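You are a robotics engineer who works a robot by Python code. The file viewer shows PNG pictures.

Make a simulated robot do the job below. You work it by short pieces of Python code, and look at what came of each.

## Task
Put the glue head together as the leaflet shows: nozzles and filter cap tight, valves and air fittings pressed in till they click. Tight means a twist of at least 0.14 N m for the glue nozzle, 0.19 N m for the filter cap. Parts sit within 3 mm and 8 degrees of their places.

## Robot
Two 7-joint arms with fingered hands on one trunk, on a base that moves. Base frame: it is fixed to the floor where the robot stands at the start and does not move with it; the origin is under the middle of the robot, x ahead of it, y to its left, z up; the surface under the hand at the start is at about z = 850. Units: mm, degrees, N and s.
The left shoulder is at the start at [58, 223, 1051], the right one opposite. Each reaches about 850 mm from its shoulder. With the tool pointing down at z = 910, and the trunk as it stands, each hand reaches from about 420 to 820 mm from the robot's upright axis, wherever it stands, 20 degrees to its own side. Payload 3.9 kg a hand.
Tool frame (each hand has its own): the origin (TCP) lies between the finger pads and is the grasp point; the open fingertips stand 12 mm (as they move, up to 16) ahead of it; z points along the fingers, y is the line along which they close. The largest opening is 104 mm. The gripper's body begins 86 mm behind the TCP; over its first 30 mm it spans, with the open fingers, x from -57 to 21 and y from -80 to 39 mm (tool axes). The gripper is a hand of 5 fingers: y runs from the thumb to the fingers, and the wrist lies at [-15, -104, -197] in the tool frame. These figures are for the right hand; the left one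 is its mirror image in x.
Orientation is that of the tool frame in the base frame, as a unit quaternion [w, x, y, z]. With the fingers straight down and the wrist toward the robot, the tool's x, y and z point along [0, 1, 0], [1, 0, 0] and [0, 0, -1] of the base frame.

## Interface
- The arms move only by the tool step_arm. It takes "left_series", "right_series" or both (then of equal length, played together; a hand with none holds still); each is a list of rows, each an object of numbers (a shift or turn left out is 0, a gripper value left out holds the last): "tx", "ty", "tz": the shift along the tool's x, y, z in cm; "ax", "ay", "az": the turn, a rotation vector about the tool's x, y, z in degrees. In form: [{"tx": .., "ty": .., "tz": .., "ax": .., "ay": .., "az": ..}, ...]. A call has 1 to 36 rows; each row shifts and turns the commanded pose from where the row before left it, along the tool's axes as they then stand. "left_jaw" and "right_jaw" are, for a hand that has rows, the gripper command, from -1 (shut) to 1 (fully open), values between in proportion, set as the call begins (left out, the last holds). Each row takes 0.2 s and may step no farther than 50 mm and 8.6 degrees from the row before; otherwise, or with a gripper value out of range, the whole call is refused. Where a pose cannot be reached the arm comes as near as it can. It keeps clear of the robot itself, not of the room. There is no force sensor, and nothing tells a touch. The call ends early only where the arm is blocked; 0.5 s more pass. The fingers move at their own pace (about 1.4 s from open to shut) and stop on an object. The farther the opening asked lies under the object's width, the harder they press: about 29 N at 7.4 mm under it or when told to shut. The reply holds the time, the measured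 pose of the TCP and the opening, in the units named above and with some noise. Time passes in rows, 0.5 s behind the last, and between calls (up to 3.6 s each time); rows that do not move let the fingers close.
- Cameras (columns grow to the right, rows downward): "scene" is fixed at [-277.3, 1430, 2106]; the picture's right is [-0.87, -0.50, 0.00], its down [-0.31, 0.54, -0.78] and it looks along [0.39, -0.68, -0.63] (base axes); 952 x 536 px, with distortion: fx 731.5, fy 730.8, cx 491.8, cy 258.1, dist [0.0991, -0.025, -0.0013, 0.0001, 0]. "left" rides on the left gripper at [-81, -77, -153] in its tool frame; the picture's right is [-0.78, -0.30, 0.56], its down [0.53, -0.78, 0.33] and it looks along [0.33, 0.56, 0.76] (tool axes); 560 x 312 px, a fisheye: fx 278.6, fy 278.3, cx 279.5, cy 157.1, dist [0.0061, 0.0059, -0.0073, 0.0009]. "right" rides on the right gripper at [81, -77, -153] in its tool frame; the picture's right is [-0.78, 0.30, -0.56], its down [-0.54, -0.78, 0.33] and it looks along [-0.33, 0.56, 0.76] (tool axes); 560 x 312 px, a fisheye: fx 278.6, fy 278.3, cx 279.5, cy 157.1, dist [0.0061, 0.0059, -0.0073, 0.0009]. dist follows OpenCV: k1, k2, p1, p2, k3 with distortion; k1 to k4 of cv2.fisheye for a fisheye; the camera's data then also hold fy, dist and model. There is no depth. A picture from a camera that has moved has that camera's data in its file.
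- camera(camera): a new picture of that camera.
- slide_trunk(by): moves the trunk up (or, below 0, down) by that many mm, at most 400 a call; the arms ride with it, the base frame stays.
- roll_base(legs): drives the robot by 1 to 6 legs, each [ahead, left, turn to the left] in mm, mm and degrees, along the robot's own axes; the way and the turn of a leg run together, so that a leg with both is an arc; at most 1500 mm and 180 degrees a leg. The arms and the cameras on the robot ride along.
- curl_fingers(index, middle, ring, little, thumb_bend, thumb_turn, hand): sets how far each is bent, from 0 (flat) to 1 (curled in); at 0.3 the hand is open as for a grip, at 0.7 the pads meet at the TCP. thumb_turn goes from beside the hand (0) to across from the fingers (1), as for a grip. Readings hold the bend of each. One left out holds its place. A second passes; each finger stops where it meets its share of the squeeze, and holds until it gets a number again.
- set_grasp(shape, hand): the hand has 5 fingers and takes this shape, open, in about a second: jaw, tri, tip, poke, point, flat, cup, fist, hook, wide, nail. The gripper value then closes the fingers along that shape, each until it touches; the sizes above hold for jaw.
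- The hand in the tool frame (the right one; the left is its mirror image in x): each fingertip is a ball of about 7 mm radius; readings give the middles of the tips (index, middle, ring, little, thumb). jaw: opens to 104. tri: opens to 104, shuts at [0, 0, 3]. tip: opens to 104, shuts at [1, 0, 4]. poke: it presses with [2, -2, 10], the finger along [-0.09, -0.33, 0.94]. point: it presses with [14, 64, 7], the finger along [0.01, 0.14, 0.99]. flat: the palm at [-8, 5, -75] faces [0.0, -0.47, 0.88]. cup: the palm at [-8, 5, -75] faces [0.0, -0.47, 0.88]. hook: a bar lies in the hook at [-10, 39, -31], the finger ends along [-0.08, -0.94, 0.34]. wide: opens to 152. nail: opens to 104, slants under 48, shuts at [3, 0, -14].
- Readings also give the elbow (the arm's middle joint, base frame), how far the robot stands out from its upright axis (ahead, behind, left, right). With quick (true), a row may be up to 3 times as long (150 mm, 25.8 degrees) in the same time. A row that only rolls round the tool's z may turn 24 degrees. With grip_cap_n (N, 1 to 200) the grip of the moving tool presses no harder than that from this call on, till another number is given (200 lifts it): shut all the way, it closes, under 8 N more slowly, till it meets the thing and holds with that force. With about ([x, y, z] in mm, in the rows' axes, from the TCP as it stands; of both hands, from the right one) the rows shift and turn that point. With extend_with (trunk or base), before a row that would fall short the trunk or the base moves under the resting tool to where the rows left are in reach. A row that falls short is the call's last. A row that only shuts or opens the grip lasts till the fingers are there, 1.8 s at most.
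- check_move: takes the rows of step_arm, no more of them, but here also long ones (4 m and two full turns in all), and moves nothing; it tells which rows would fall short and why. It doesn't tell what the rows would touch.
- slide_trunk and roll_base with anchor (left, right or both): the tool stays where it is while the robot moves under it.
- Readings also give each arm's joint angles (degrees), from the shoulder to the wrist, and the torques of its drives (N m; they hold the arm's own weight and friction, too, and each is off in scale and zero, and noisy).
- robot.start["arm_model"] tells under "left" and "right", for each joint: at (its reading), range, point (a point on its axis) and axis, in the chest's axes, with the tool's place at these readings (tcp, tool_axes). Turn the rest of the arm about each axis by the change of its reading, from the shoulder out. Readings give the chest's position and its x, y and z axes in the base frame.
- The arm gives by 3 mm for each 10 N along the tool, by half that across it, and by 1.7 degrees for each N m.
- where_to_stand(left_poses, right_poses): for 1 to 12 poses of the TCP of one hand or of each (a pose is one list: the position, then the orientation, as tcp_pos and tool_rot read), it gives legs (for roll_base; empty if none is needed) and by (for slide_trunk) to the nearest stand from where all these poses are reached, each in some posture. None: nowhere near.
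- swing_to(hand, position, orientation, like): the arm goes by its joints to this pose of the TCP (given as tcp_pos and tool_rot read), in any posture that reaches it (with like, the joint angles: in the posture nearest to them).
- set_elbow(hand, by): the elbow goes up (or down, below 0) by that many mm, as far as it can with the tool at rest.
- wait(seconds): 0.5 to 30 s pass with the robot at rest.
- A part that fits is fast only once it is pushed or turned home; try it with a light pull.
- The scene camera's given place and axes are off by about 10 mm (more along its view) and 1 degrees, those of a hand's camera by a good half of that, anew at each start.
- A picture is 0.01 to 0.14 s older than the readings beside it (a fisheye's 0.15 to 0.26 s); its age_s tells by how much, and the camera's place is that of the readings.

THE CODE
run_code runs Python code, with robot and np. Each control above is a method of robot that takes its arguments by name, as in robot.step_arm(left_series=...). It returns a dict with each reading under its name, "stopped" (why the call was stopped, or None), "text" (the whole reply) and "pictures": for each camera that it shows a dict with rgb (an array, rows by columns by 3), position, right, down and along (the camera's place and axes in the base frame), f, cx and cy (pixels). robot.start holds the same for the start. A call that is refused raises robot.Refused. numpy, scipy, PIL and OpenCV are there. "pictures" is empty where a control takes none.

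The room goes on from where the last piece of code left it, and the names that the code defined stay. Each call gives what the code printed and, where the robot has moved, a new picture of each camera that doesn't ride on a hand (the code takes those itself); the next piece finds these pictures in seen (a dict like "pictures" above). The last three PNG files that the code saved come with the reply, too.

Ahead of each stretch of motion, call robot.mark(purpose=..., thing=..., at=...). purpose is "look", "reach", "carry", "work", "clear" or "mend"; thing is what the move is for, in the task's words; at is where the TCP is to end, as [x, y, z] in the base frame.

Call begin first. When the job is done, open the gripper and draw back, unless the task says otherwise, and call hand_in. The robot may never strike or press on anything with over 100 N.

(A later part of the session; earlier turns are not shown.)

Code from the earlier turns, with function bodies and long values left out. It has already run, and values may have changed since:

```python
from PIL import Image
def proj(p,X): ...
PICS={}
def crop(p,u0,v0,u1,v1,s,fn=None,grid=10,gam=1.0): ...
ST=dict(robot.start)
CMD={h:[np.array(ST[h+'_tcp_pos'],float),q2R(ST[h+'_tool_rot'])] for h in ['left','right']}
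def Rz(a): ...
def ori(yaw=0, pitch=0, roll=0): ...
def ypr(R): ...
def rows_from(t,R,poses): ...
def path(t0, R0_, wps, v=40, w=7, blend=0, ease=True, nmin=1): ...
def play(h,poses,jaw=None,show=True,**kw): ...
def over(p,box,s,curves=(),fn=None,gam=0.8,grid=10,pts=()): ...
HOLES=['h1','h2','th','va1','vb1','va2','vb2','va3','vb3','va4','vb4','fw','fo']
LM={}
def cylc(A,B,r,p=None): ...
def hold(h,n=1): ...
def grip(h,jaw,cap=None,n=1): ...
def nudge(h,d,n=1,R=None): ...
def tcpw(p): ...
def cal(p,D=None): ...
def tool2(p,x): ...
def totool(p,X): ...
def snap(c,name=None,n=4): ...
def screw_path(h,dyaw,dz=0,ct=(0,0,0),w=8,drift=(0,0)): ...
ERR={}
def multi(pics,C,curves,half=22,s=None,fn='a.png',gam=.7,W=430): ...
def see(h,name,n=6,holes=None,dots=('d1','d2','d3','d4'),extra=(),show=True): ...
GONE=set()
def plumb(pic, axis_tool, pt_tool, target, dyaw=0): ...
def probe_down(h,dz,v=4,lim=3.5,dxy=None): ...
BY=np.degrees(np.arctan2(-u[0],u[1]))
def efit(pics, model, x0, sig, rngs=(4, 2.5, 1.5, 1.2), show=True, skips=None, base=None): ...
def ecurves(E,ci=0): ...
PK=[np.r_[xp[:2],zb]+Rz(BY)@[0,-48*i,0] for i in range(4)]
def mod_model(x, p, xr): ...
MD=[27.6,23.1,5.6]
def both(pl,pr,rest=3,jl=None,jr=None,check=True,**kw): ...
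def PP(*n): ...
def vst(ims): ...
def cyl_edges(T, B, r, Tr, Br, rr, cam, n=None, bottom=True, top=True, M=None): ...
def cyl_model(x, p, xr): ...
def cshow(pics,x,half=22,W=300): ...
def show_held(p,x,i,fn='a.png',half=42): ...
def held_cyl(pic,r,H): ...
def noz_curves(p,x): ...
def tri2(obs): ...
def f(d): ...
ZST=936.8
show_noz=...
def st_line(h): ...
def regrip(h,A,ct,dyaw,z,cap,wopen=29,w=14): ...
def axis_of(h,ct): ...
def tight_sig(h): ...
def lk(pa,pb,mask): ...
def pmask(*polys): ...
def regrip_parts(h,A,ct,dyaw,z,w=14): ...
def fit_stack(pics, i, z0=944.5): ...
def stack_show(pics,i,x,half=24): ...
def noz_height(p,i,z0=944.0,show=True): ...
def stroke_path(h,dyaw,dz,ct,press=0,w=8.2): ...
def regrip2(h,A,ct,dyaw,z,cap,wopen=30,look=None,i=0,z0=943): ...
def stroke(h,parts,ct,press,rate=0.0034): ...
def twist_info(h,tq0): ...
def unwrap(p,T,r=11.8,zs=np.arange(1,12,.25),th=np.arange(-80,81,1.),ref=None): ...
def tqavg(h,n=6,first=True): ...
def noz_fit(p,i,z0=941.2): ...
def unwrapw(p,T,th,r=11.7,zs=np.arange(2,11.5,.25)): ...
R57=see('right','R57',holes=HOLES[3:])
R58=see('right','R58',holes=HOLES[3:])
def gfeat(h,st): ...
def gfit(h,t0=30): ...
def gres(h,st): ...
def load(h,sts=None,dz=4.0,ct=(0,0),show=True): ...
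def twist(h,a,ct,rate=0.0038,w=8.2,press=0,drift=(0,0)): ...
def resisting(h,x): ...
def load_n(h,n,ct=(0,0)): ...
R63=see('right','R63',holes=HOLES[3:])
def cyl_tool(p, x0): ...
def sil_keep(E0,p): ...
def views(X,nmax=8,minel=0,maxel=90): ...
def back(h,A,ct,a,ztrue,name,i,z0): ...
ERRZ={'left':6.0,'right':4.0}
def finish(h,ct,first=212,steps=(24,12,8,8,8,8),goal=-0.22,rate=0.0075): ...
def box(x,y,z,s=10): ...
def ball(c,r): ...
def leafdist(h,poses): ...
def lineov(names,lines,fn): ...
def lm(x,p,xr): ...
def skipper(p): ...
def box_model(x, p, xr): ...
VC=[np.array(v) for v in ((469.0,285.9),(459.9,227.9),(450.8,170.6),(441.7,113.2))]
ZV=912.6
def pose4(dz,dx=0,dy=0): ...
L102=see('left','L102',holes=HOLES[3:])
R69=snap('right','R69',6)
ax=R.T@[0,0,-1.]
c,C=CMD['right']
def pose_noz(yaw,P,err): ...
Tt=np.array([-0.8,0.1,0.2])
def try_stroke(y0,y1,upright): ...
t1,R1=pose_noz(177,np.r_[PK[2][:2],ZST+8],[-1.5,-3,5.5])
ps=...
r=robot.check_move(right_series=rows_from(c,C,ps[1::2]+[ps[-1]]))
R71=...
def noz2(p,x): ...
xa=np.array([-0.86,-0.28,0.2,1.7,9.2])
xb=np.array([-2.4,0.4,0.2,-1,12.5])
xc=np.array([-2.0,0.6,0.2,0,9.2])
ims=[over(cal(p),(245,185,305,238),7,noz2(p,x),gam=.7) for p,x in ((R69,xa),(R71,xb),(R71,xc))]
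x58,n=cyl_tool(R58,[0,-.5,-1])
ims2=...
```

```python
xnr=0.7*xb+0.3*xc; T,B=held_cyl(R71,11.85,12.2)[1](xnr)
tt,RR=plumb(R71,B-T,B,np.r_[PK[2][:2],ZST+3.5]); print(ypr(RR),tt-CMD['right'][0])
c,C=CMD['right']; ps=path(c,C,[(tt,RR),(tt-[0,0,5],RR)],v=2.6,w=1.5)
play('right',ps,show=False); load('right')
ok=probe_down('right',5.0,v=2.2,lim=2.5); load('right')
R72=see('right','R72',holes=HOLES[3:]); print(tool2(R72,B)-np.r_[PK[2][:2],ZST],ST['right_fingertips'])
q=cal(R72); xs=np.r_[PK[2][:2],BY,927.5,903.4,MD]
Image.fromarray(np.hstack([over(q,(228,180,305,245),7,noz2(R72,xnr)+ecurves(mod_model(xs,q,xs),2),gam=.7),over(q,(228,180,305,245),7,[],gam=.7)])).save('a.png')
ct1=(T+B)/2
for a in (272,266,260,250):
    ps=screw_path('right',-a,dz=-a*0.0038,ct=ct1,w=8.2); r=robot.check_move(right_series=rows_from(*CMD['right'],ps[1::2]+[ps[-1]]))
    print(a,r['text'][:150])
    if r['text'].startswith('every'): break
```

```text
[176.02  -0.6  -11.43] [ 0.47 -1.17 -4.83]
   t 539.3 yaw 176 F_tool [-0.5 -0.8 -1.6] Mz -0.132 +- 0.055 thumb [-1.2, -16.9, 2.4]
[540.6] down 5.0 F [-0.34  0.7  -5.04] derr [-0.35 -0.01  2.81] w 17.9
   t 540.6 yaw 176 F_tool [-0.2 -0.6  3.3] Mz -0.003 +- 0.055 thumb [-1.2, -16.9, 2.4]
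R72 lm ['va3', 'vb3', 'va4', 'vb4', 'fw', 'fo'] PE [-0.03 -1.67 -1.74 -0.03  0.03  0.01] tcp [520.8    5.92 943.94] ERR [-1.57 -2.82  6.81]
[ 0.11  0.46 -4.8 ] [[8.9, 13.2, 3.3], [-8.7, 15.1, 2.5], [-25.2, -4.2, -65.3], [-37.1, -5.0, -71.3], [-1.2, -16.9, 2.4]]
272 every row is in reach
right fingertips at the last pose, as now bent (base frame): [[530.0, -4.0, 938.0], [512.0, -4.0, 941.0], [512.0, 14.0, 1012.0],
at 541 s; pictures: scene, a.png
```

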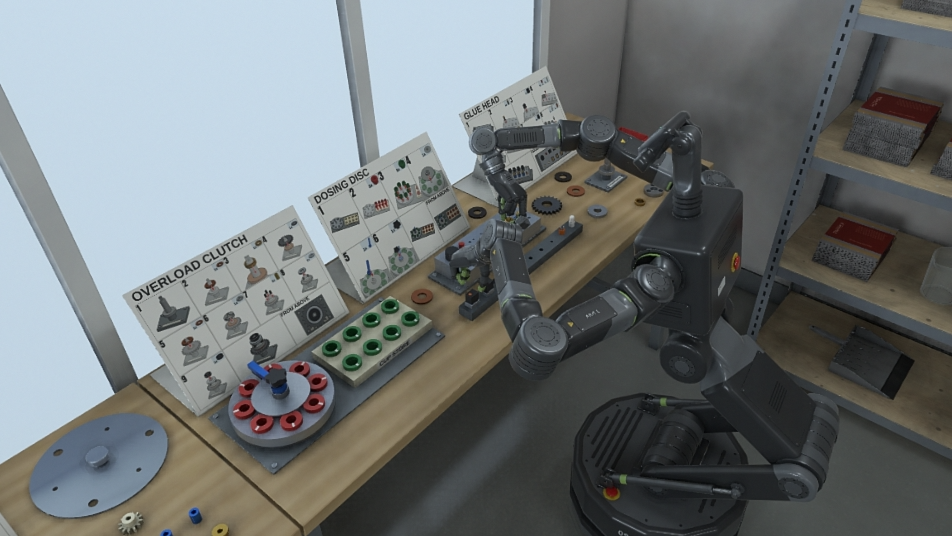

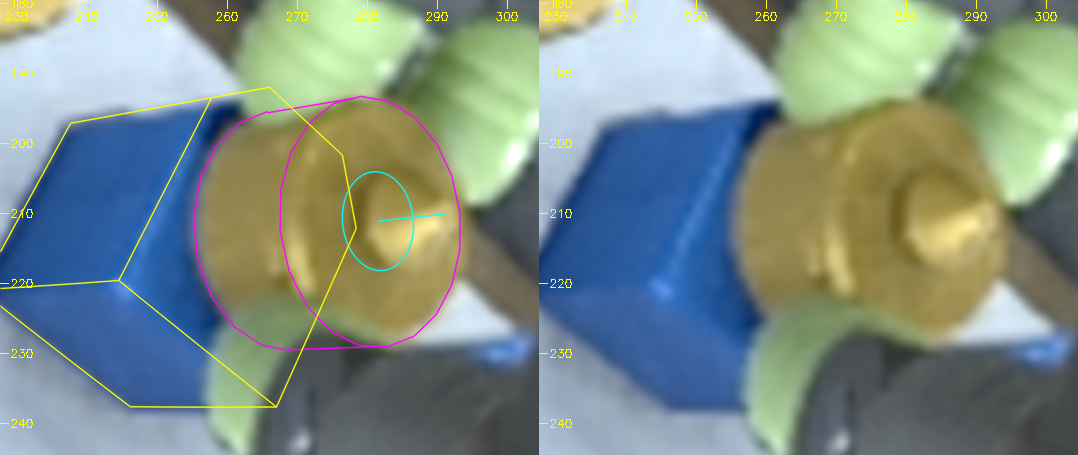

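```python
robot.mark(purpose='work',thing='glue nozzle',at=[float(v) for v in CMD['right'][0]-[0,0,3]])
c,C=CMD['right']; AXR=c+C@ct1; print(AXR)
x=twist('right',272,ct1,press=0.6)
if not ST['stopped']:
    c,C=CMD['right']; y1=ypr(C)[0]; print(y1); Ru=ori(y1); t0=np.r_[AXR[:2],944.3-5.5]
    up=path(c,C,[(t0,Ru)],v=5,w=6,ease=False)
    dy=171-y1; n=int(np.ceil(dy/14+1.1)); ws=np.ones(n); ws[0]=.5; ws[-1]=.4; u=np.cumsum(ws)/ws.sum()
    ps=up+[(t0.copy(),Ru@Rz(-dy*k)) for k in u]; R_=ps[-1][1]; ps.append((t0-R_@np.array([0,-.6,0]),R_))
    r=robot.check_move(right_series=rows_from(c,C,ps)); print(r['text'][:100])
    if r['text'].startswith('every'):
        play('right',hold('right',1)+ps+[ps[-1]],jaw=30/52-1,show=False)
        R73=see('right','R73',holes=HOLES[3:]); x=noz_height(R73,2,945); print(cyl_tool(R73,totool(R73,np.r_[PK[2][:2],x[0]])))
        over(cal(R73),(228,170,318,260),7,[],gam=.6,grid=10,fn='a.png')
        ctr=(0,-.6,0)
        for a in (284,280,276,272,266):
            ps=screw_path('right',-a,dz=-a*0.0038,ct=ctr,w=8.2); r=robot.check_move(right_series=rows_from(*CMD['right'],ps[1::2]+[ps[-1]]))
            print(a,r['text'][:100])
            if r['text'].startswith('every'): break
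```

```text
[522.05  11.04 931.29]
   t 548.1 yaw -95 F_tool [1.6 0.7 1.4] Mz 0.009 +- 0.058 thumb [-0.9, -14.4, 1.8]
      tips [[7.8, 10.9, 3.0], [-8.7, 15.1, 2.5], [-0.9, -14.4, 1.8]] w 15.7
-95.98480480444746
every row is in reach
right fingertips at the last pose, as now bent (base frame): [[509.0, 3.0, 942
R73 lm ['va3', 'vb3', 'va4', 'vb4', 'fw', 'fo'] PE [-1.22  0.51 -0.54 -0.01  0.01  0.01] tcp [520.61   8.17 944.38] ERR [-0.85 -2.96  5.58]
R73 yaw 172 module [ 0.09 -0.65] -9.5 61 nozzle top, side [944.67   0.16] 43
(array([ 1.27,  0.1 , -0.29,  0.  , -0.  ]), 40)
284 every row is in reach
right fingertips at the last pose, as now bent (base frame): [[521.0, -15.0, 9
at 555 s; pictures: scene, a.png
```

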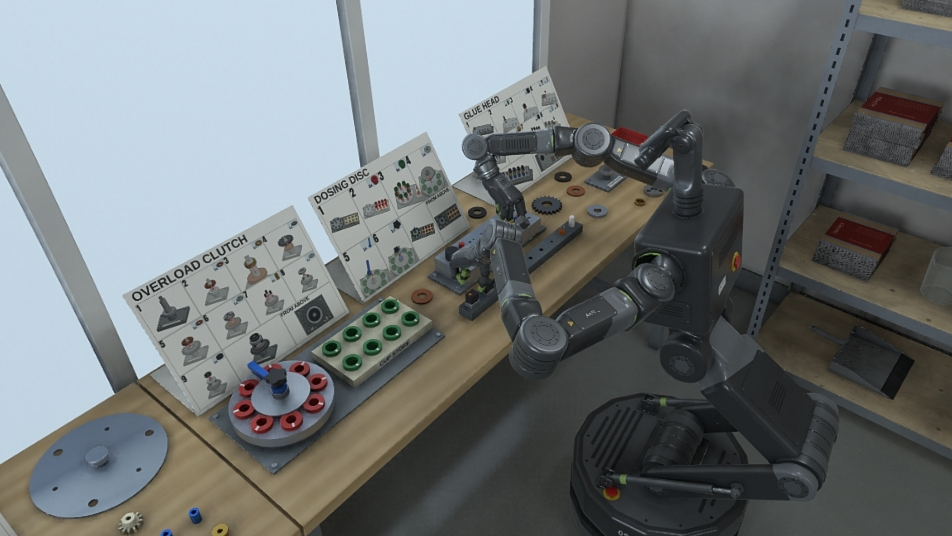

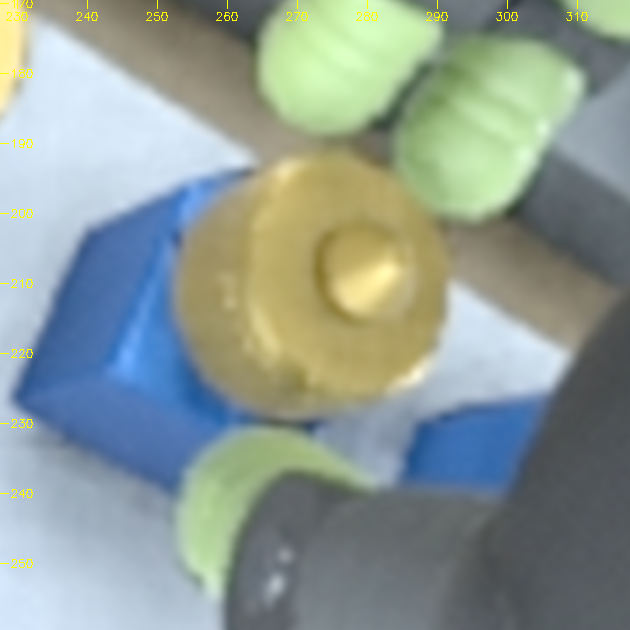

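```python
AXR=np.array([521.4,10.2,0]); ERRZ['right']=5.6
c,C=CMD['right']; play('right',[(np.r_[AXR[:2],c[2]-0.4]-C@np.array(ctr,float),C)],show=False)
for k,(name,zt_) in enumerate((('R74',943.6),('R75',942.6))):
    grip('right',-1,15); x=twist('right',284,ctr,press=1.0)
    if ST['stopped'] or x[5]<-0.15: break
    p,zt,xt=back('right',AXR,ctr,284,zt_-1.2,name,2,zt_)
    if ST['stopped']: break
over(cal(p),(228,170,318,260),7,[],gam=.6,grid=10,fn='a.png');
```

```text
[556.9] grip right 17.7 [[9.7, 12.6, 4.5], [-9.4, 15.2, 3.8], [-0.6, -16.5, 1.3]] None
   t 564.6 yaw -112 F_tool [ 0.9  1.3 -0.7] Mz 0.028 +- 0.058 thumb [-1.9, -16.9, 1.8]
      tips [[8.2, 11.1, 3.4], [-8.6, 14.1, 3.9], [-1.9, -16.9, 1.8]] w 15.3
R74 lm ['vb3', 'va4', 'vb4', 'fw', 'fo'] PE [ 0.19 -0.71 -0.15  0.   -0.    0.  ] tcp [520.21   5.77 943.2 ] ERR [-0.6  -4.53  6.4 ]
R74 yaw 172 module [ 0.55 -0.55] -8.9 57 nozzle top, side [943.86  -0.11] 39
   in tool [-1.47 -0.57 -0.65] 34 None
[572.8] grip right 15.5 [[9.0, 13.0, 4.4], [-9.4, 14.9, 4.9], [-0.3, -16.4, 2.4]] None
   t 580.5 yaw -112 F_tool [ 0.8  1.1 -0.6] Mz 0.041 +- 0.058 thumb [0.6, -16.4, 3.2]
      tips [[8.6, 11.1, 2.2], [-9.3, 13.8, 4.2], [0.6, -16.4, 3.2]] w 14.6
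R75 lm ['vb3', 'va4', 'vb4', 'fw', 'fo'] PE [-0.36 -0.86 -1.06 -0.01  0.01  0.01] tcp [520.24   6.   941.71] ERR [-0.57 -4.3   6.71]
R75 yaw 172 module [ 0.66 -0.57] -8.7 49 nozzle top, side [942.99  -0.15] 42
   in tool [-1.29 -0.68 -1.27] 37 None
at 587 s; pictures: scene, a.png
```

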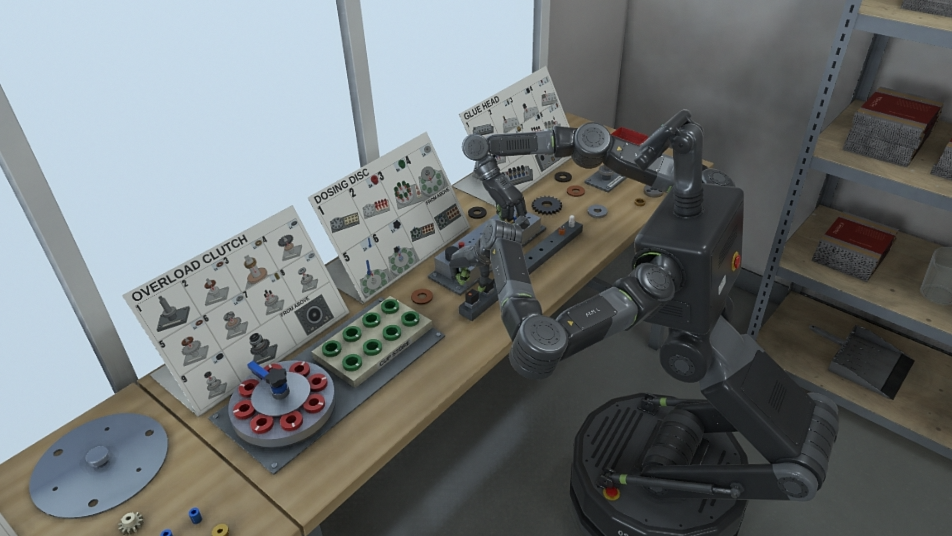

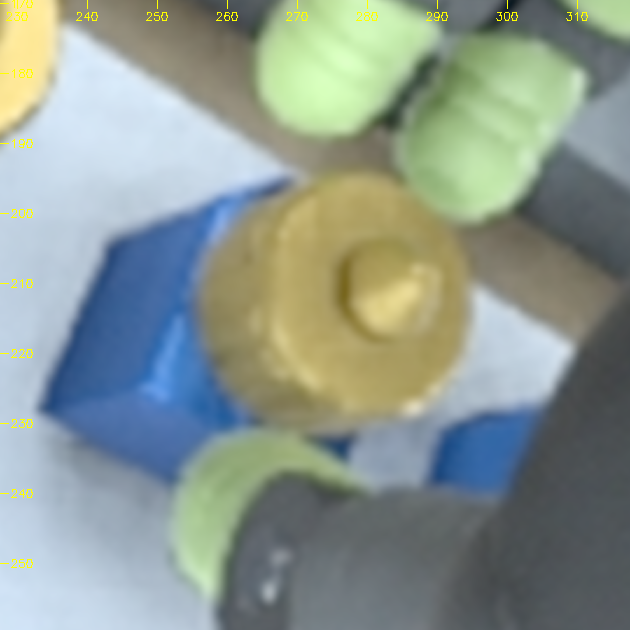

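```python
play('right',nudge('right',[0.1,1.0,0],1),show=False); grip('right',-1,17)
x=twist('right',215,ctr,drift=(-1.2,0.4))
for a in (25,10,8,8,8,8):
    x=twist('right',a,ctr,w=6)
    if x[5]<-0.1: x=load_n('right',1,ctr[:2])
    if x[5]<-0.25 or ST['stopped'] or ST['right_fingertips'][4][0]>2 or abs(ST['right_fingertips'][4][0])>4.5: break
R76=see('right','R76',holes=HOLES[3:]); over(cal(R76),(228,170,318,260),7,[],gam=.6,grid=10,fn='a.png');
```

```text
[589.6] grip right 17.2 [[9.2, 14.8, 3.2], [-7.7, 15.5, 4.1], [0.3, -15.7, 2.1]] None
   t 596.3 yaw -43 F_tool [-0.8  0.  -2.1] Mz 0.093 +- 0.054 thumb [-0.7, -15.0, 2.2]
      tips [[9.1, 12.0, 3.8], [-10.0, 14.5, 3.3], [-0.7, -15.0, 2.2]] w 15.7
   t 597.8 yaw -68 F_tool [-1.4  1.3 -0.2] Mz -0.139 +- 0.057 thumb [-2.8, -15.2, 2.0]
      tips [[9.1, 11.0, 3.2], [-10.2, 15.1, 2.5], [-2.8, -15.2, 2.0]] w 15.8
   t 598.3 yaw -68 F_tool [-1.2  1.1 -0.1] Mz -0.108 +- 0.046 thumb [-1.7, -15.8, 2.7]
   t 599.4 yaw -78 F_tool [-4.2  0.5 -3.3] Mz -0.142 +- 0.058 thumb [1.0, -15.6, 2.2]
      tips [[8.3, 10.0, 1.9], [-9.9, 15.5, 3.8], [1.0, -15.6, 2.2]] w 16.4
   t 599.9 yaw -78 F_tool [-3.8  0.5 -2.9] Mz -0.157 +- 0.046 thumb [1.0, -15.6, 2.2]
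   t 600.9 yaw -86 F_tool [-2.6  1.  -1.6] Mz -0.238 +- 0.059 thumb [-0.3, -14.5, 2.1]
      tips [[9.1, 10.3, 2.4], [-8.9, 15.8, 3.0], [-0.3, -14.5, 2.1]] w 16.3
   t 601.4 yaw -86 F_tool [-2.6  0.9 -1.8] Mz -0.209 +- 0.047 thumb [-0.3, -14.5, 2.1]
   t 602.4 yaw -94 F_tool [-2.4  0.2  0.4] Mz -0.126 +- 0.058 thumb [-0.3, -14.5, 2.1]
      tips [[7.8, 11.3, 3.1], [-8.8, 14.2, 2.3], [-0.3, -14.5, 2.1]] w 15.5
   t 602.9 yaw -94 F_tool [-2.6  0.1 -0.4] Mz -0.161 +- 0.046 thumb [-0.3, -14.5, 2.1]
   t 604.0 yaw -102 F_tool [-2.6  0.7  0.4] Mz -0.202 +- 0.059 thumb [-0.3, -14.5, 2.1]
      tips [[7.8, 11.3, 3.1], [-8.8, 14.2, 2.3], [-0.3, -14.5, 2.1]] w 15.4
   t 604.5 yaw -102 F_tool [-2.9  0.4  0.1] Mz -0.181 +- 0.046 thumb [-0.3, -14.5, 2.1]
   t 605.6 yaw -109 F_tool [-1.1  0.2 -0.5] Mz -0.279 +- 0.059 thumb [-0.3, -14.5, 2.1]
      tips [[7.8, 11.3, 3.1], [-8.8, 14.2, 2.3], [-0.3, -14.5, 2.1]] w 15.5
   t 606.1 yaw -109 F_tool [-0.8  0.8 -0.7] Mz -0.261 +- 0.047 thumb [-1.6, -16.4, 2.2]
R76 lm ['va2', 'vb2', 'va3', 'vb3', 'va4', 'vb4', 'fw', 'fo'] PE [-0.41 -0.07 -0.64 -0.03  0.02  0.01] tcp [521.19   7.75 943.46] ERR [ 1.1  -3.29  9.54]
at 606 s; pictures: scene, a.png
```

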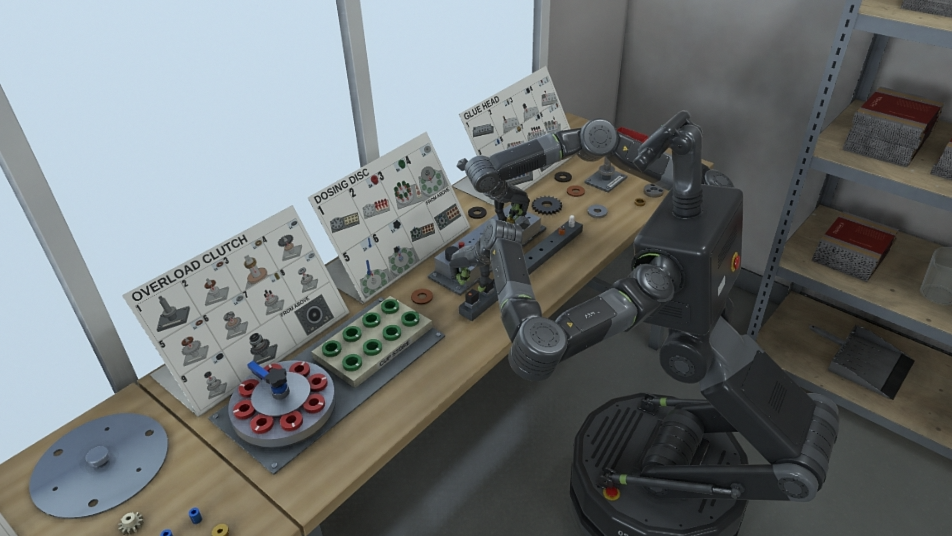

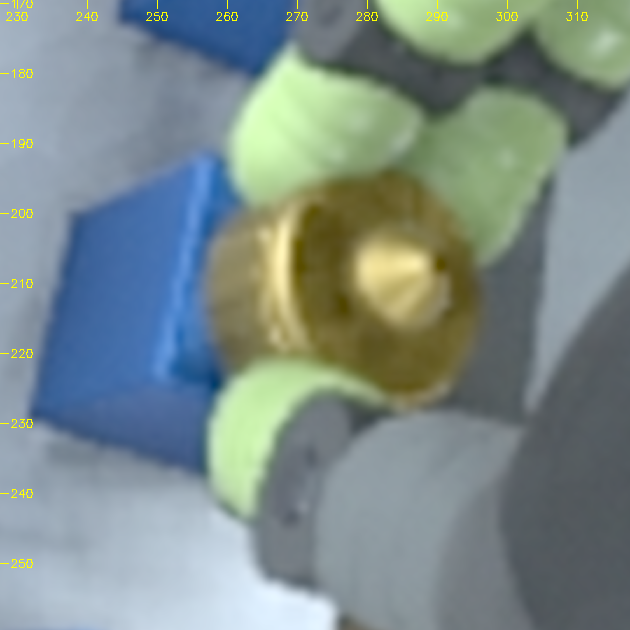

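```python
play('right',nudge('right',[0,0,-2.5],1),show=False); load('right')
robot.mark(purpose='clear',thing='glue nozzle',at=[float(v) for v in CMD['right'][0]+[0,0,40]])
play('right',hold('right',1),jaw=31/52-1,show=False); load('right')
R77=see('right','R77',holes=HOLES[3:]); noz_height(R77,2,941.2)
def full_fit(p,i):
    q=cal(p); mc=proj(q,np.r_[PK[i][:2],936])[0]; skip=lambda uv:np.linalg.norm(uv-mc,axis=1)<21.5*190/np.linalg.norm(q['position']-np.r_[PK[i][:2],936])
    xs,n1=efit([p],mod_model,np.r_[PK[i][:2],BY,927.5,903.4,MD],[.7,.7,.7,3,.01,.01,.01,.01],rngs=(2.5,1.5,1.2),skips=[skip])
    xz=np.r_[PK[i][:2],941.2,929,11.85]; uv=proj(q,np.r_[PK[i][:2],925])[0]; xs0=np.r_[PK[i][:2],BY,927.5,903.4,MD]
    return over(q,(uv[0]-45,uv[1]-45,uv[0]+45,uv[1]+45),6,ecurves(cyl_model(xz,q,xz))+ecurves(mod_model(xs0,q,xs0),2),gam=.7)
Image.fromarray(np.hstack([full_fit(R76,2),full_fit(R77,2)])).save('a.png'); Image.fromarray(R77['rgb']).save('b.png')
```

```text
t 606.7 yaw -110 F_tool [-1.2  1.7  4.1] Mz -0.208 +- 0.059 thumb [-1.6, -16.4, 2.2]
   t 608.3 yaw -110 F_tool [0.3 0.3 0.7] Mz 0.012 +- 0.059 thumb [-0.1, -23.4, 2.7]
R77 lm ['va2', 'vb2', 'va3', 'vb3', 'va4', 'vb4', 'fw', 'fo'] PE [-0.2   0.08 -0.82 -0.04  0.03 -0.02] tcp [520.34   7.29 940.6 ] ERR [ 0.26 -3.75  9.17]
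R77 yaw -110 module [0.54 0.07] -8.5 54 nozzle top, side [941.11   0.  ] 41
fit [520.93   8.45  -9.48 932.66 903.4   27.6   23.1    5.6 ] n 65 inl 56
fit [520.76   7.82  -8.5  929.09 903.4   27.6   23.1    5.6 ] n 66 inl 55
at 608 s; pictures: scene, a.png, b.png
```

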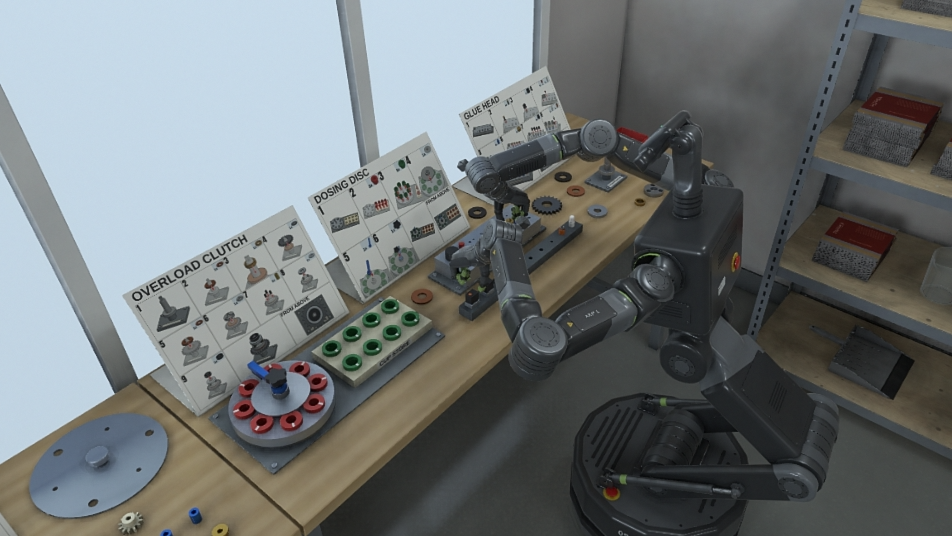

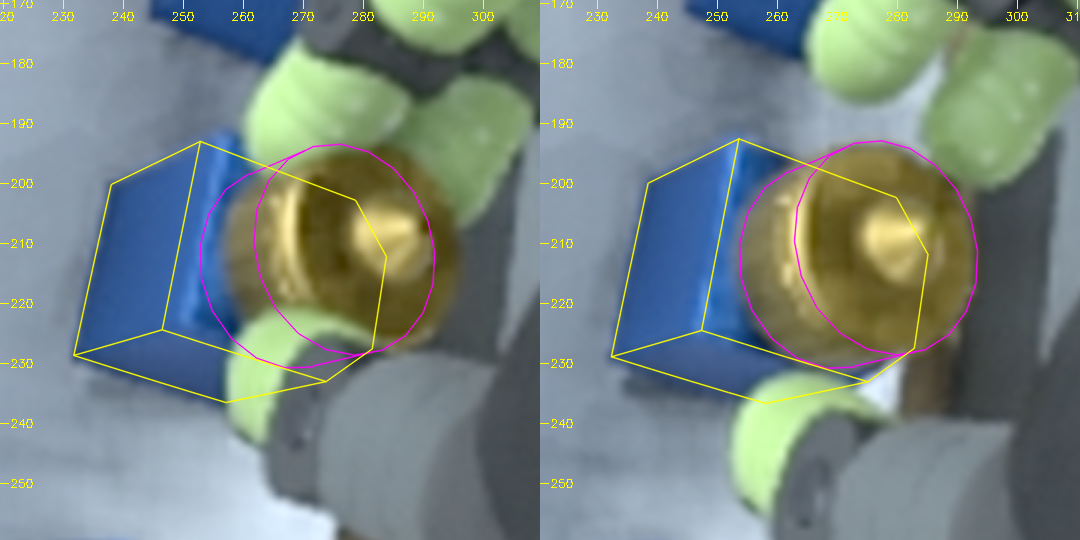

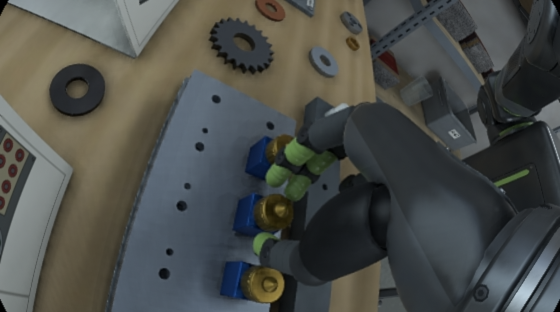

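```python
_=full_fit(R57,3); _=full_fit(R63,3); _=full_fit(R77,1)
x,_=efit([L102],box_model,list(VC[0])+[BY,ZV,887,21,26.5],[2,2,1.5,.2,.5,.1,.1],rngs=(3,2,1.5)); print(totool(L102,np.r_[x[:2],ZV]))
Image.fromarray(multi([L102],np.r_[VC[0],900],lambda q:ecurves(box_model(x,q,x)),half=40,fn=None,W=600,gam=.6)).save('a.png')
c,C=CMD['right']; er=np.array([0,-4,8.]); Rr=ori(-10); tr=np.array([410,-195,955.])-er
pr=path(c,C,[(c+[0,0,36],C)],v=14,ease=False); pr[0]=(c+(pr[0][0]-c)*.5,C)
pr+=path(*pr[-1],[(np.array([490,-70,980.])-er,ori(-75)),(tr,Rr)],v=22,w=7.5,blend=1.5)
for yaw in (-10,10,30):
    P=np.array([401.5,-141.2,885.])-er
    r=robot.check_move(right_series=rows_from(c,C,pr[1::2]+[pr[-1],(P+[0,0,40],ori(yaw)),(P,ori(yaw))])); print(yaw,r['text'][:200])
```

```text
fit [512.79 -39.5   -9.35 930.07 903.4   27.6   23.1    5.6 ] n 73 inl 66
fit [513.43 -38.79  -8.86 930.33 903.4   27.6   23.1    5.6 ] n 74 inl 64
fit [528.19  54.91  -9.29 930.26 903.4   27.6   23.1    5.6 ] n 57 inl 47
fit [468.98 285.55  -9.76 912.52 887.27  20.27  26.45] n 106 inl 93
[ 0.59  2.57 33.85]
-10 every row is in reach
right fingertips at the last pose, as now bent (base frame): [[428.0, -137.0, 882.0], [425.0, -154.0, 883.0], [393.0, -166.0, 942.0], [390.0, -177.0, 949.0], [381.0, -138.0, 883.
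10 every row is in reach
right fingertips at the last pose, as now bent (base frame): [[425.0, -129.0, 882.0], [428.0, -146.0, 883.0], [402.0, -168.0, 942.0], [403.0, -180.0, 949.0], [381.0, -146.0, 883.
30 every row is in reach
right fingertips at the last pose, as now bent (base frame): [[419.0, -122.0, 882.0], [428.0, -138.0, 883.0], [411.0, -167.0, 942.0], [416.0, -178.0, 949.0], [384.0, -154.0, 883.
at 608 s; pictures: scene, a.png
```

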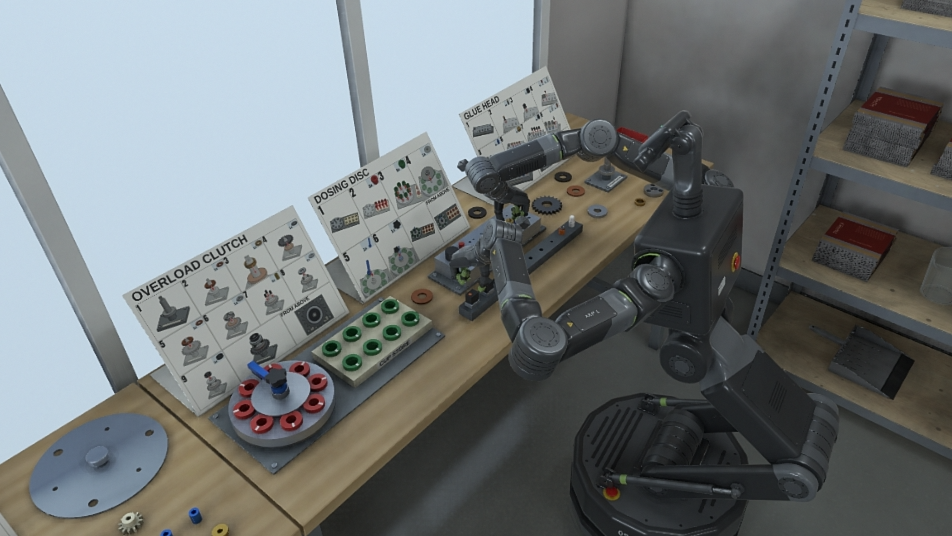

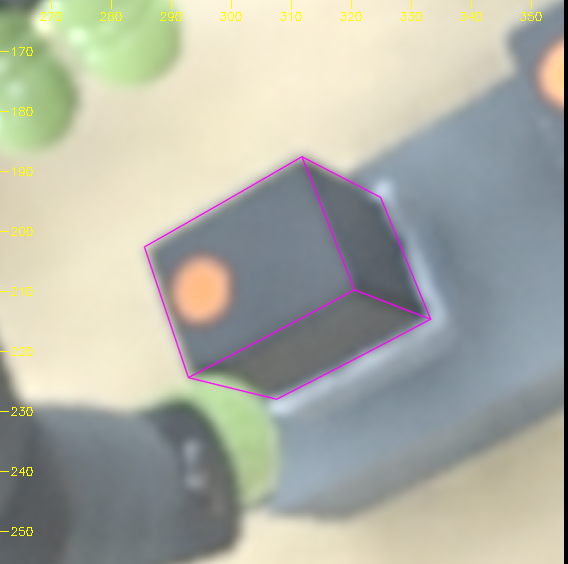

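```python
import inspect
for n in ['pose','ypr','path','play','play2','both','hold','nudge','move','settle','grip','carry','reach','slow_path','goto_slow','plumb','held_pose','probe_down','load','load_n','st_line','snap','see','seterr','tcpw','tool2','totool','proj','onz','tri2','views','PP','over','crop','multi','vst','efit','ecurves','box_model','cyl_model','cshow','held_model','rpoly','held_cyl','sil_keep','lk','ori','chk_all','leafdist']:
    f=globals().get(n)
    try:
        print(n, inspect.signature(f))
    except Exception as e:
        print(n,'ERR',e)
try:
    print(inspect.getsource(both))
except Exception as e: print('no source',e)
print(CMD, ERR)
print({k:np.round(v,1).tolist() for k,v in LM.items()})
print(HOLES, GONE)
print(len(pr), pr[0], pr[-1])
```

```text
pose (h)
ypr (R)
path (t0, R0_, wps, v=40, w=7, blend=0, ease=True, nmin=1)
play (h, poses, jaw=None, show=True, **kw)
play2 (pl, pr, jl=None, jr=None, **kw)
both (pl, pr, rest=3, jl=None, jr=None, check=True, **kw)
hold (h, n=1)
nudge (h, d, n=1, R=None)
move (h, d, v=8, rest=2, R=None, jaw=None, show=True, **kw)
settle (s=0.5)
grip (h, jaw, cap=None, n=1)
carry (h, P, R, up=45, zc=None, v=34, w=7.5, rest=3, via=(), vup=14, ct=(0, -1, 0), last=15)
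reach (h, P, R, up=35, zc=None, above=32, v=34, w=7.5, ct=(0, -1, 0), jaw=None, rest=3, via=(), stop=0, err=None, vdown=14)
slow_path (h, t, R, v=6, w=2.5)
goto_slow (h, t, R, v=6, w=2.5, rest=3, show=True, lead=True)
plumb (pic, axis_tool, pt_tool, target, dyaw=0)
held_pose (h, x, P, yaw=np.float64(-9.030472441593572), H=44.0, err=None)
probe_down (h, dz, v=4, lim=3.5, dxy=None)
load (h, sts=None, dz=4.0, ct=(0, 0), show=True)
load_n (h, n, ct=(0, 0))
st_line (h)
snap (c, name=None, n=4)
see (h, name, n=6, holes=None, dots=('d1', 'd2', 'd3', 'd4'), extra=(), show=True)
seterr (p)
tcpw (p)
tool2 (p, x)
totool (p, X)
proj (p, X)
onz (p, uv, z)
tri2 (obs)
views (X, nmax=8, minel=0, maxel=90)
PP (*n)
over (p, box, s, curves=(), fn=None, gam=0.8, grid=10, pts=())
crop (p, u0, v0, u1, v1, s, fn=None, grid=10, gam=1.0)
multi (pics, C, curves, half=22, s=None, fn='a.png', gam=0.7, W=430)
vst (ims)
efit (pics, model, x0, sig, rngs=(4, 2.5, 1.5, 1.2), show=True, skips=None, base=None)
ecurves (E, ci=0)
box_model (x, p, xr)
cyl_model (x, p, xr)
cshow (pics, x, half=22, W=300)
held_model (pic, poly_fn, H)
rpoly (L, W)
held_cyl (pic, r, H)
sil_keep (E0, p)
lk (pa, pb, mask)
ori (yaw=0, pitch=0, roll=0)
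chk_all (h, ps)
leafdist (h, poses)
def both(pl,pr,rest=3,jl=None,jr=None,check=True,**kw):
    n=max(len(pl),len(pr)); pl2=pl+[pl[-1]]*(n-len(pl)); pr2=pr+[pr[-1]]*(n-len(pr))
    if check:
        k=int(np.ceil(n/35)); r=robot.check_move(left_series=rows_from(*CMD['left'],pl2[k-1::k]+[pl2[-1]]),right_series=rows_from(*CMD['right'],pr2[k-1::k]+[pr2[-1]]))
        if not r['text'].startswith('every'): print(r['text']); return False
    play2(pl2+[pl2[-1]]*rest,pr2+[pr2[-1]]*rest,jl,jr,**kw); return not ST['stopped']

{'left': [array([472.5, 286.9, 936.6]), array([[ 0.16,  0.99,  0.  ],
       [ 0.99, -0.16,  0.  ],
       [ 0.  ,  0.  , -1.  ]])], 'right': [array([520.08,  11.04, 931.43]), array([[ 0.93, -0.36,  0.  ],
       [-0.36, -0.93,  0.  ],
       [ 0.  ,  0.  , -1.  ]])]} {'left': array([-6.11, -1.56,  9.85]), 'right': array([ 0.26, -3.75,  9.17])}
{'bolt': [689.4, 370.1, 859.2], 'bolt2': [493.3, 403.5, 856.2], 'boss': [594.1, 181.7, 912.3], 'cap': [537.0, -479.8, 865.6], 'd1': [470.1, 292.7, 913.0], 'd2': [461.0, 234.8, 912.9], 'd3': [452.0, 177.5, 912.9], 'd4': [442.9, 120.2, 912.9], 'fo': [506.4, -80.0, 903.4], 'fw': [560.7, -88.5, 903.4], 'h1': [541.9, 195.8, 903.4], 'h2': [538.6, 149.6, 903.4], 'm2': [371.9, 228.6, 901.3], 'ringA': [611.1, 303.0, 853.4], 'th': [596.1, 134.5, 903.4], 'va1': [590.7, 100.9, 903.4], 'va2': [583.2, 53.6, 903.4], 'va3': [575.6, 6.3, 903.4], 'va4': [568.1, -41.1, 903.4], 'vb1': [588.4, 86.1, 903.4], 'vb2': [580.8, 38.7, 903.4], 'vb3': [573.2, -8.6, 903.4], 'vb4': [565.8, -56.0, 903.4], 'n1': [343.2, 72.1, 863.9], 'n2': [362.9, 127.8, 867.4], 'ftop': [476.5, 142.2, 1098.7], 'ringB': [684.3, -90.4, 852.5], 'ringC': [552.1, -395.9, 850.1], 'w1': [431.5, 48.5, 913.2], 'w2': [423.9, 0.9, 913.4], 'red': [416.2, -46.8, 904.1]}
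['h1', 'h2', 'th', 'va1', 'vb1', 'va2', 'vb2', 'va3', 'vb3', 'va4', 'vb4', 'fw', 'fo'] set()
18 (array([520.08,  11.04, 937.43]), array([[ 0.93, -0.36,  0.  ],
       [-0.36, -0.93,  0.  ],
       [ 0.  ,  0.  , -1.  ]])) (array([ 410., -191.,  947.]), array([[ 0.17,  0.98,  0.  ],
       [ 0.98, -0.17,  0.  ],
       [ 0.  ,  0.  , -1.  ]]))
at 608 s; pictures: none, as the robot has not moved
```

```python
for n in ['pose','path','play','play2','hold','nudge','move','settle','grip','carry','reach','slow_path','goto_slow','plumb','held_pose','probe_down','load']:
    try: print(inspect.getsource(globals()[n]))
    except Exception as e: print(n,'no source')
p=cal('L102'); over(p,(0,0,560,312),2,fn='a.png',grid=40)
```

```text
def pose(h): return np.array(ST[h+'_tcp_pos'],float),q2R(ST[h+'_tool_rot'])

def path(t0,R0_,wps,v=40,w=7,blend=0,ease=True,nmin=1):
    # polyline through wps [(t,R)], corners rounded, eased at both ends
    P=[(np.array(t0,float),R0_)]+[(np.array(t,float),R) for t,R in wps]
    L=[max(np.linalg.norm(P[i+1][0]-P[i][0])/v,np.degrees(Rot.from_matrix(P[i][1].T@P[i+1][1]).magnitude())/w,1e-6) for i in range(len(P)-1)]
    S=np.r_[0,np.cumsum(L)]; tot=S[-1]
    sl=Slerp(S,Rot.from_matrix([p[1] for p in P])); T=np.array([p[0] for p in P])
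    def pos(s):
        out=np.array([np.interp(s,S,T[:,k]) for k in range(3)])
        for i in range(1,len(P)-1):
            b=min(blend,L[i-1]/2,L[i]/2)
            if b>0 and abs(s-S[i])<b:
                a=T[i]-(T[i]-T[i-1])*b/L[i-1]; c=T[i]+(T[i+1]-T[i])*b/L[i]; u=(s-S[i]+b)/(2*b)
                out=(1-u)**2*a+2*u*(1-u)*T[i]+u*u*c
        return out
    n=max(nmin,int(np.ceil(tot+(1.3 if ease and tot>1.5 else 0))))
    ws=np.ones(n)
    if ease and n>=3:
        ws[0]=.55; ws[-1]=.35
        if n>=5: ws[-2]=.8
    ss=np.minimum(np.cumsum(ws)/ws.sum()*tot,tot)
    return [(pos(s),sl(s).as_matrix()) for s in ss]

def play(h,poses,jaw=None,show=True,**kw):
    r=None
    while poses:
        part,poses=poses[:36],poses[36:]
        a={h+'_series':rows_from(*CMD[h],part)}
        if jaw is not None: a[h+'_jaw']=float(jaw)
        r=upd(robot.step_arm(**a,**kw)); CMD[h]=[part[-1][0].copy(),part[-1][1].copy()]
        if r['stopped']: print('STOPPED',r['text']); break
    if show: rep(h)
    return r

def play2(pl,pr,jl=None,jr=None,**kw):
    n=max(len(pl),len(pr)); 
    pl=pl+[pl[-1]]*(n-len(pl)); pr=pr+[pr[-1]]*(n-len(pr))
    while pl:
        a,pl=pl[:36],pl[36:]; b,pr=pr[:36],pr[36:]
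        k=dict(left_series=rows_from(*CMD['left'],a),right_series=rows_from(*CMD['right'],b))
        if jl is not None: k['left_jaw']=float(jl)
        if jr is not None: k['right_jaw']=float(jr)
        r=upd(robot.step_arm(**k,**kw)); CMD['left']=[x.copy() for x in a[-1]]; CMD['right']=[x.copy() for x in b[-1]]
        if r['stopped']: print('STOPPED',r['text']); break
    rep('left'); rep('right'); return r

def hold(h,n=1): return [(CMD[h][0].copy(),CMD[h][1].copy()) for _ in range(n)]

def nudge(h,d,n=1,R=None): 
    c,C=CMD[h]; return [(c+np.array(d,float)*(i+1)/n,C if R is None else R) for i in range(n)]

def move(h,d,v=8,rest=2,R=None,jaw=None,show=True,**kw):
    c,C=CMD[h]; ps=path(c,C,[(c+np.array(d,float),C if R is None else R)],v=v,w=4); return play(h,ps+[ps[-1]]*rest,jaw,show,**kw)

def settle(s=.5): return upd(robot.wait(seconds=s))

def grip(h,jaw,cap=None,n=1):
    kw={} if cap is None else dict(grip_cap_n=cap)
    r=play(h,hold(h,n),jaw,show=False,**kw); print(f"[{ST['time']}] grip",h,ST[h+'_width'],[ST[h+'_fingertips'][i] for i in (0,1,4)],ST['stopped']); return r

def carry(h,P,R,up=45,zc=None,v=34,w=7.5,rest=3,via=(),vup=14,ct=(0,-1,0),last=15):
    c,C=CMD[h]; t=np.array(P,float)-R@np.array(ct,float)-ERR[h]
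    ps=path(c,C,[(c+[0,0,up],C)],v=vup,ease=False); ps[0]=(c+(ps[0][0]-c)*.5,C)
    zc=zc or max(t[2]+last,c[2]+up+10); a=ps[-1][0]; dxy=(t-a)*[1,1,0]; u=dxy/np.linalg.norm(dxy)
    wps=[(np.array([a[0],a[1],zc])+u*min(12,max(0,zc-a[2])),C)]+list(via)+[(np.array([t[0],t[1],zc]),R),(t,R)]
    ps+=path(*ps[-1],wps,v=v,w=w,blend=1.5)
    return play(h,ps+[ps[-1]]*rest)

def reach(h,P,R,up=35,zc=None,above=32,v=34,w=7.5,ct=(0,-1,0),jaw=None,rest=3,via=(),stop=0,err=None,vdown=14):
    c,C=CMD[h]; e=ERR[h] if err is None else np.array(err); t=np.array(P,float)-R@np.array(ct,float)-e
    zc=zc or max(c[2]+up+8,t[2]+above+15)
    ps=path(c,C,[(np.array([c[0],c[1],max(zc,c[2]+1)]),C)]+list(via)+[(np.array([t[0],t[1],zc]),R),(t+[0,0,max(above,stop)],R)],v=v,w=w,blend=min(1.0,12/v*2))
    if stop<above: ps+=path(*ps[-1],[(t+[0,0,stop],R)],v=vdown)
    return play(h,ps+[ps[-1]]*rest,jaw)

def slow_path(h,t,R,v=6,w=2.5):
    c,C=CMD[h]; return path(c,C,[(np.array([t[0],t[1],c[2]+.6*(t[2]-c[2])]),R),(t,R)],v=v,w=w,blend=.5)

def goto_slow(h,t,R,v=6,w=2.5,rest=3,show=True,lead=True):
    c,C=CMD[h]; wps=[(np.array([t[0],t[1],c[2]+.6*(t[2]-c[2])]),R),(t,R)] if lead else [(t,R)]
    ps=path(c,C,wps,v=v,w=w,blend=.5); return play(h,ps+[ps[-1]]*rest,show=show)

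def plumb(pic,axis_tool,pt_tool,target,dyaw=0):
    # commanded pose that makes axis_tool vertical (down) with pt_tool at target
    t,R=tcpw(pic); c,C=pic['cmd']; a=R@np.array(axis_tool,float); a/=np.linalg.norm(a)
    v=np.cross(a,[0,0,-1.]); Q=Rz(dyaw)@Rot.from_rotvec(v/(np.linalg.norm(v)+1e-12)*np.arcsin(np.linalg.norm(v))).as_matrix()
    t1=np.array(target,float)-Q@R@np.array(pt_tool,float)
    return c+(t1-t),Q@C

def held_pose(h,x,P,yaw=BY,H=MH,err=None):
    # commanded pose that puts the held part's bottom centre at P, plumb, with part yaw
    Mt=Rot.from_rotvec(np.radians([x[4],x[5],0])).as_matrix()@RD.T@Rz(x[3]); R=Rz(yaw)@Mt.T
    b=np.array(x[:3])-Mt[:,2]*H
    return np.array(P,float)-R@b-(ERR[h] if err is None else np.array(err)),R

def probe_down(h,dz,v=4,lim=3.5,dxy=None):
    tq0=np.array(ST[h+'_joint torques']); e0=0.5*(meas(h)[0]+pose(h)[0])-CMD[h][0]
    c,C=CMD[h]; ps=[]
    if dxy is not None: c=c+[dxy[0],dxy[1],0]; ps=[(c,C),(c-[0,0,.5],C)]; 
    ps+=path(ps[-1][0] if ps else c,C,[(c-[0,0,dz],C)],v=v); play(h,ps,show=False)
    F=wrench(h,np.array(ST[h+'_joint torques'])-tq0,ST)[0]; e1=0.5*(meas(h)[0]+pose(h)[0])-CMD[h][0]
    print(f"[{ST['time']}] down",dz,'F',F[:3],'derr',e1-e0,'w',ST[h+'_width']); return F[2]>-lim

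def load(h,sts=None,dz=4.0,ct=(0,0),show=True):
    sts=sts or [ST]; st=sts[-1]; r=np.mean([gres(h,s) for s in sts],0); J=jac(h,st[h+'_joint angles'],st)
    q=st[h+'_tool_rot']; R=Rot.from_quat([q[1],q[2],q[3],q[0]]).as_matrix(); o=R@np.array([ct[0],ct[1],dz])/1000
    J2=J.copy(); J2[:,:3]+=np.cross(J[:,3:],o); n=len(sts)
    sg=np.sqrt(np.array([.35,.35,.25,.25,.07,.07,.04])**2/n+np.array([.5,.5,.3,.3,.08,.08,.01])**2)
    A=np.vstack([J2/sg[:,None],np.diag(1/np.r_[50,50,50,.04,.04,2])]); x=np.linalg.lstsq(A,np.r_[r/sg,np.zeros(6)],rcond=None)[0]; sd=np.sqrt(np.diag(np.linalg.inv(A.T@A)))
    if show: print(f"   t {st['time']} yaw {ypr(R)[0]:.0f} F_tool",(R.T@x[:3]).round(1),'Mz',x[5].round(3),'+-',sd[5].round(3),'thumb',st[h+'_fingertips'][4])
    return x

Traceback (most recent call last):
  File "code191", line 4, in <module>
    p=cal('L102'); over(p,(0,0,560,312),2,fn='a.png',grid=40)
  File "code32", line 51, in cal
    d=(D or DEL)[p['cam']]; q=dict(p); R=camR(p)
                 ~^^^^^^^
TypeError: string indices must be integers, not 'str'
at 608 s; pictures: none, as the robot has not moved
```

```python
p=cal(PICS['L102']); over(p,(0,0,560,312),2,fn='a.png',grid=40)
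s=snap('scene','S24'); q=cal(s); uv=proj(q,[500,80,900])[0]; print(uv)
over(q,(uv[0]-120,uv[1]-70,uv[0]+120,uv[1]+70),5,fn='b.png',grid=20)
print(VC,ZV, tcpw(PICS['L102'])[0], ypr(tcpw(PICS['L102'])[1]))
```

```text
[502.16 248.55]
[array([469. , 285.9]), array([459.9, 227.9]), array([450.8, 170.6]), array([441.7, 113.2])] 912.6 [466.39 285.34 946.45] [-8.3  -0.06 -0.01]
at 608 s; pictures: a.png, b.png
```

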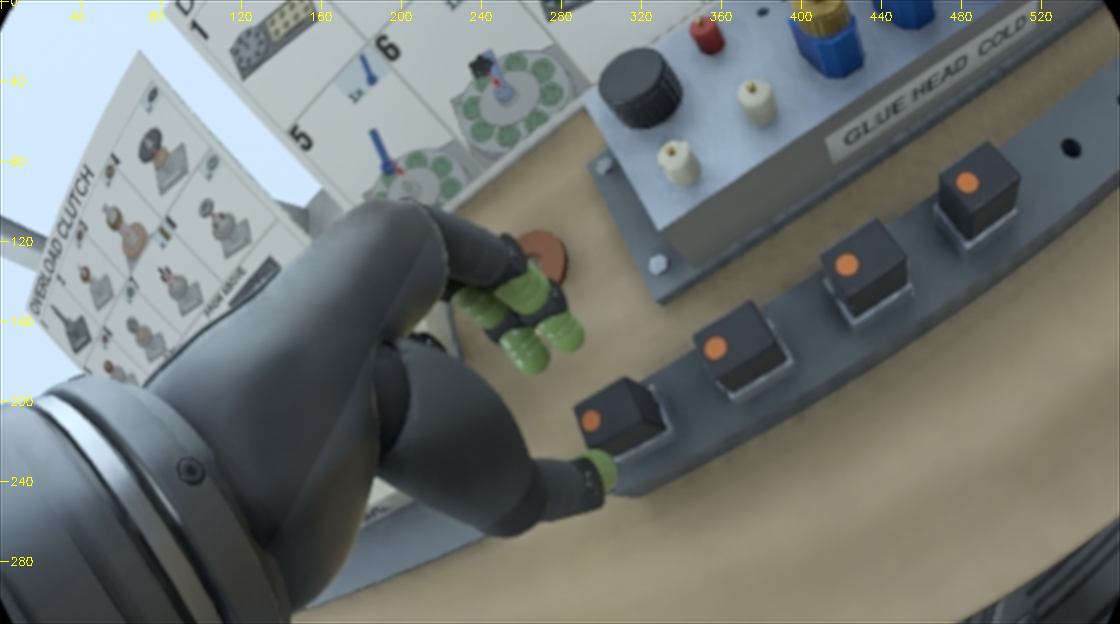

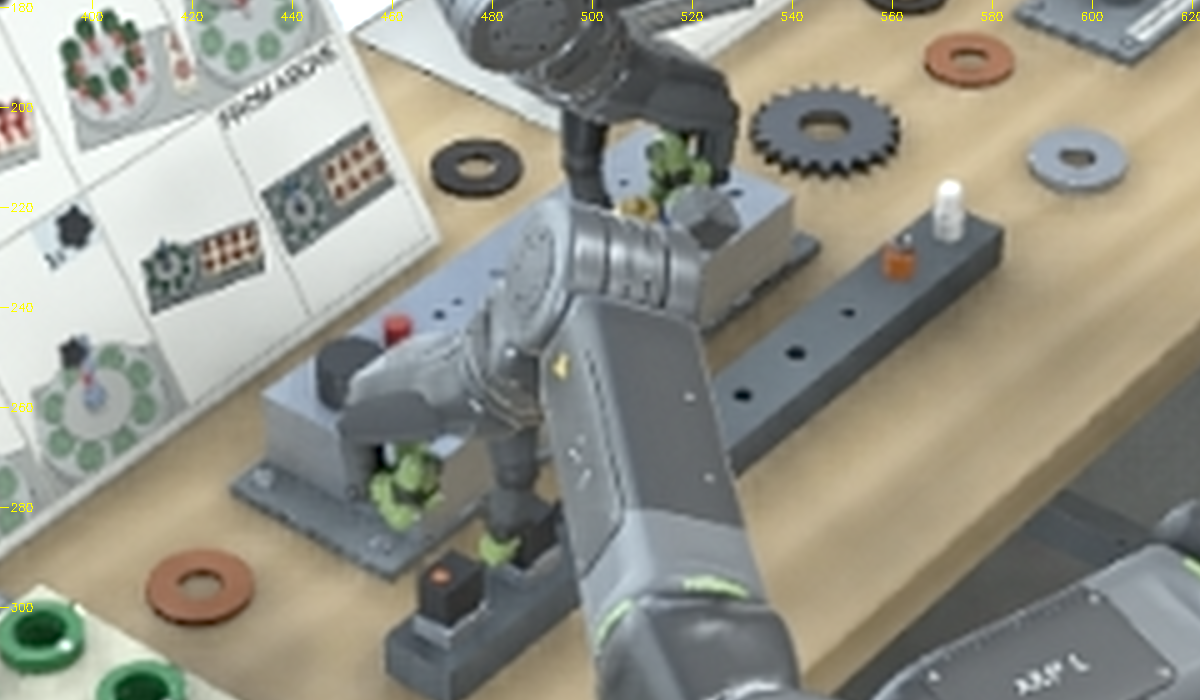

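```python
p=PICS['L102']; h='left'
t,R=tcpw(p); c,C=CMD[h]
Rn=ori(-9); dR=Rz(-9-ypr(R)[0])
Cn=dR@C
ct=np.array([0,-1,-6.5])
tgt=np.r_[VC[0],ZV]-Rn@ct
cn=c+(tgt-t); print(cn,ypr(Cn))
pl=path(c,C,[(np.r_[cn[:2],c[2]-18],Cn),(cn,Cn)],v=12,w=3,blend=.5)
robot.mark(purpose='reach',thing='first black valve',at=tgt.round().tolist())
both(pl,pr)
p=see('left','L103',holes=HOLES[3:]); q=cal(p)
print('valve top in tool',totool(p,np.r_[VC[0],ZV]), ST['left_fingertips'])
x0=np.r_[VC[0],-9,ZV,887,21,26.5]
a=multi([p],np.r_[VC[0],903],lambda q:ecurves(box_model(x0,q,x0)),half=35,fn=None,W=600)
Image.fromarray(a).save('a.png')
over(q,(0,0,560,312),2,fn='b.png',grid=40)
```

```text
[476.1  287.3  896.25] [-9.73 -0.    0.  ]
right hand would fall short: row 3 (row 3: the arm would meet the robot's body; short by 12.0 mm and 0.0 degrees; another posture of the arm reaches the last pose; with extend_with the robot looks for a place from which the rows are in reach)
left fingertips at the last pose, as now bent (base frame): [[495.0, 273.0, 902.0], [498.0, 291.0, 902.0], [467.0, 312.0, 961.0], [467.0, 323.0, 968.0], [444.0, 290.0, 903.0]]
right fingertips at the last pose, as now bent (base frame): [[437.0, -190.0, 952.0], [434.0, -208.0, 953.0], [402.0, -219.0, 1012.0], [399.0, -231.0, 1019.0], [390.0, -191.0, 953.0]]
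L103 lm ['d1', 'd2', 'd3', 'd4'] PE [-0.06  0.72 -0.08  0.04 -0.01  0.07] tcp [466.25 284.28 946.78] ERR [-6.25 -2.62 10.18]
valve top in tool [ 2.01  2.52 34.17] [[-8.6, 26.1, 4.2], [8.6, 26.2, 4.3], [24.8, -7.3, -55.0], [35.2, -7.9, -62.4], [0.3, -26.7, 3.0]]
at 608 s; pictures: scene, a.png, b.png
```

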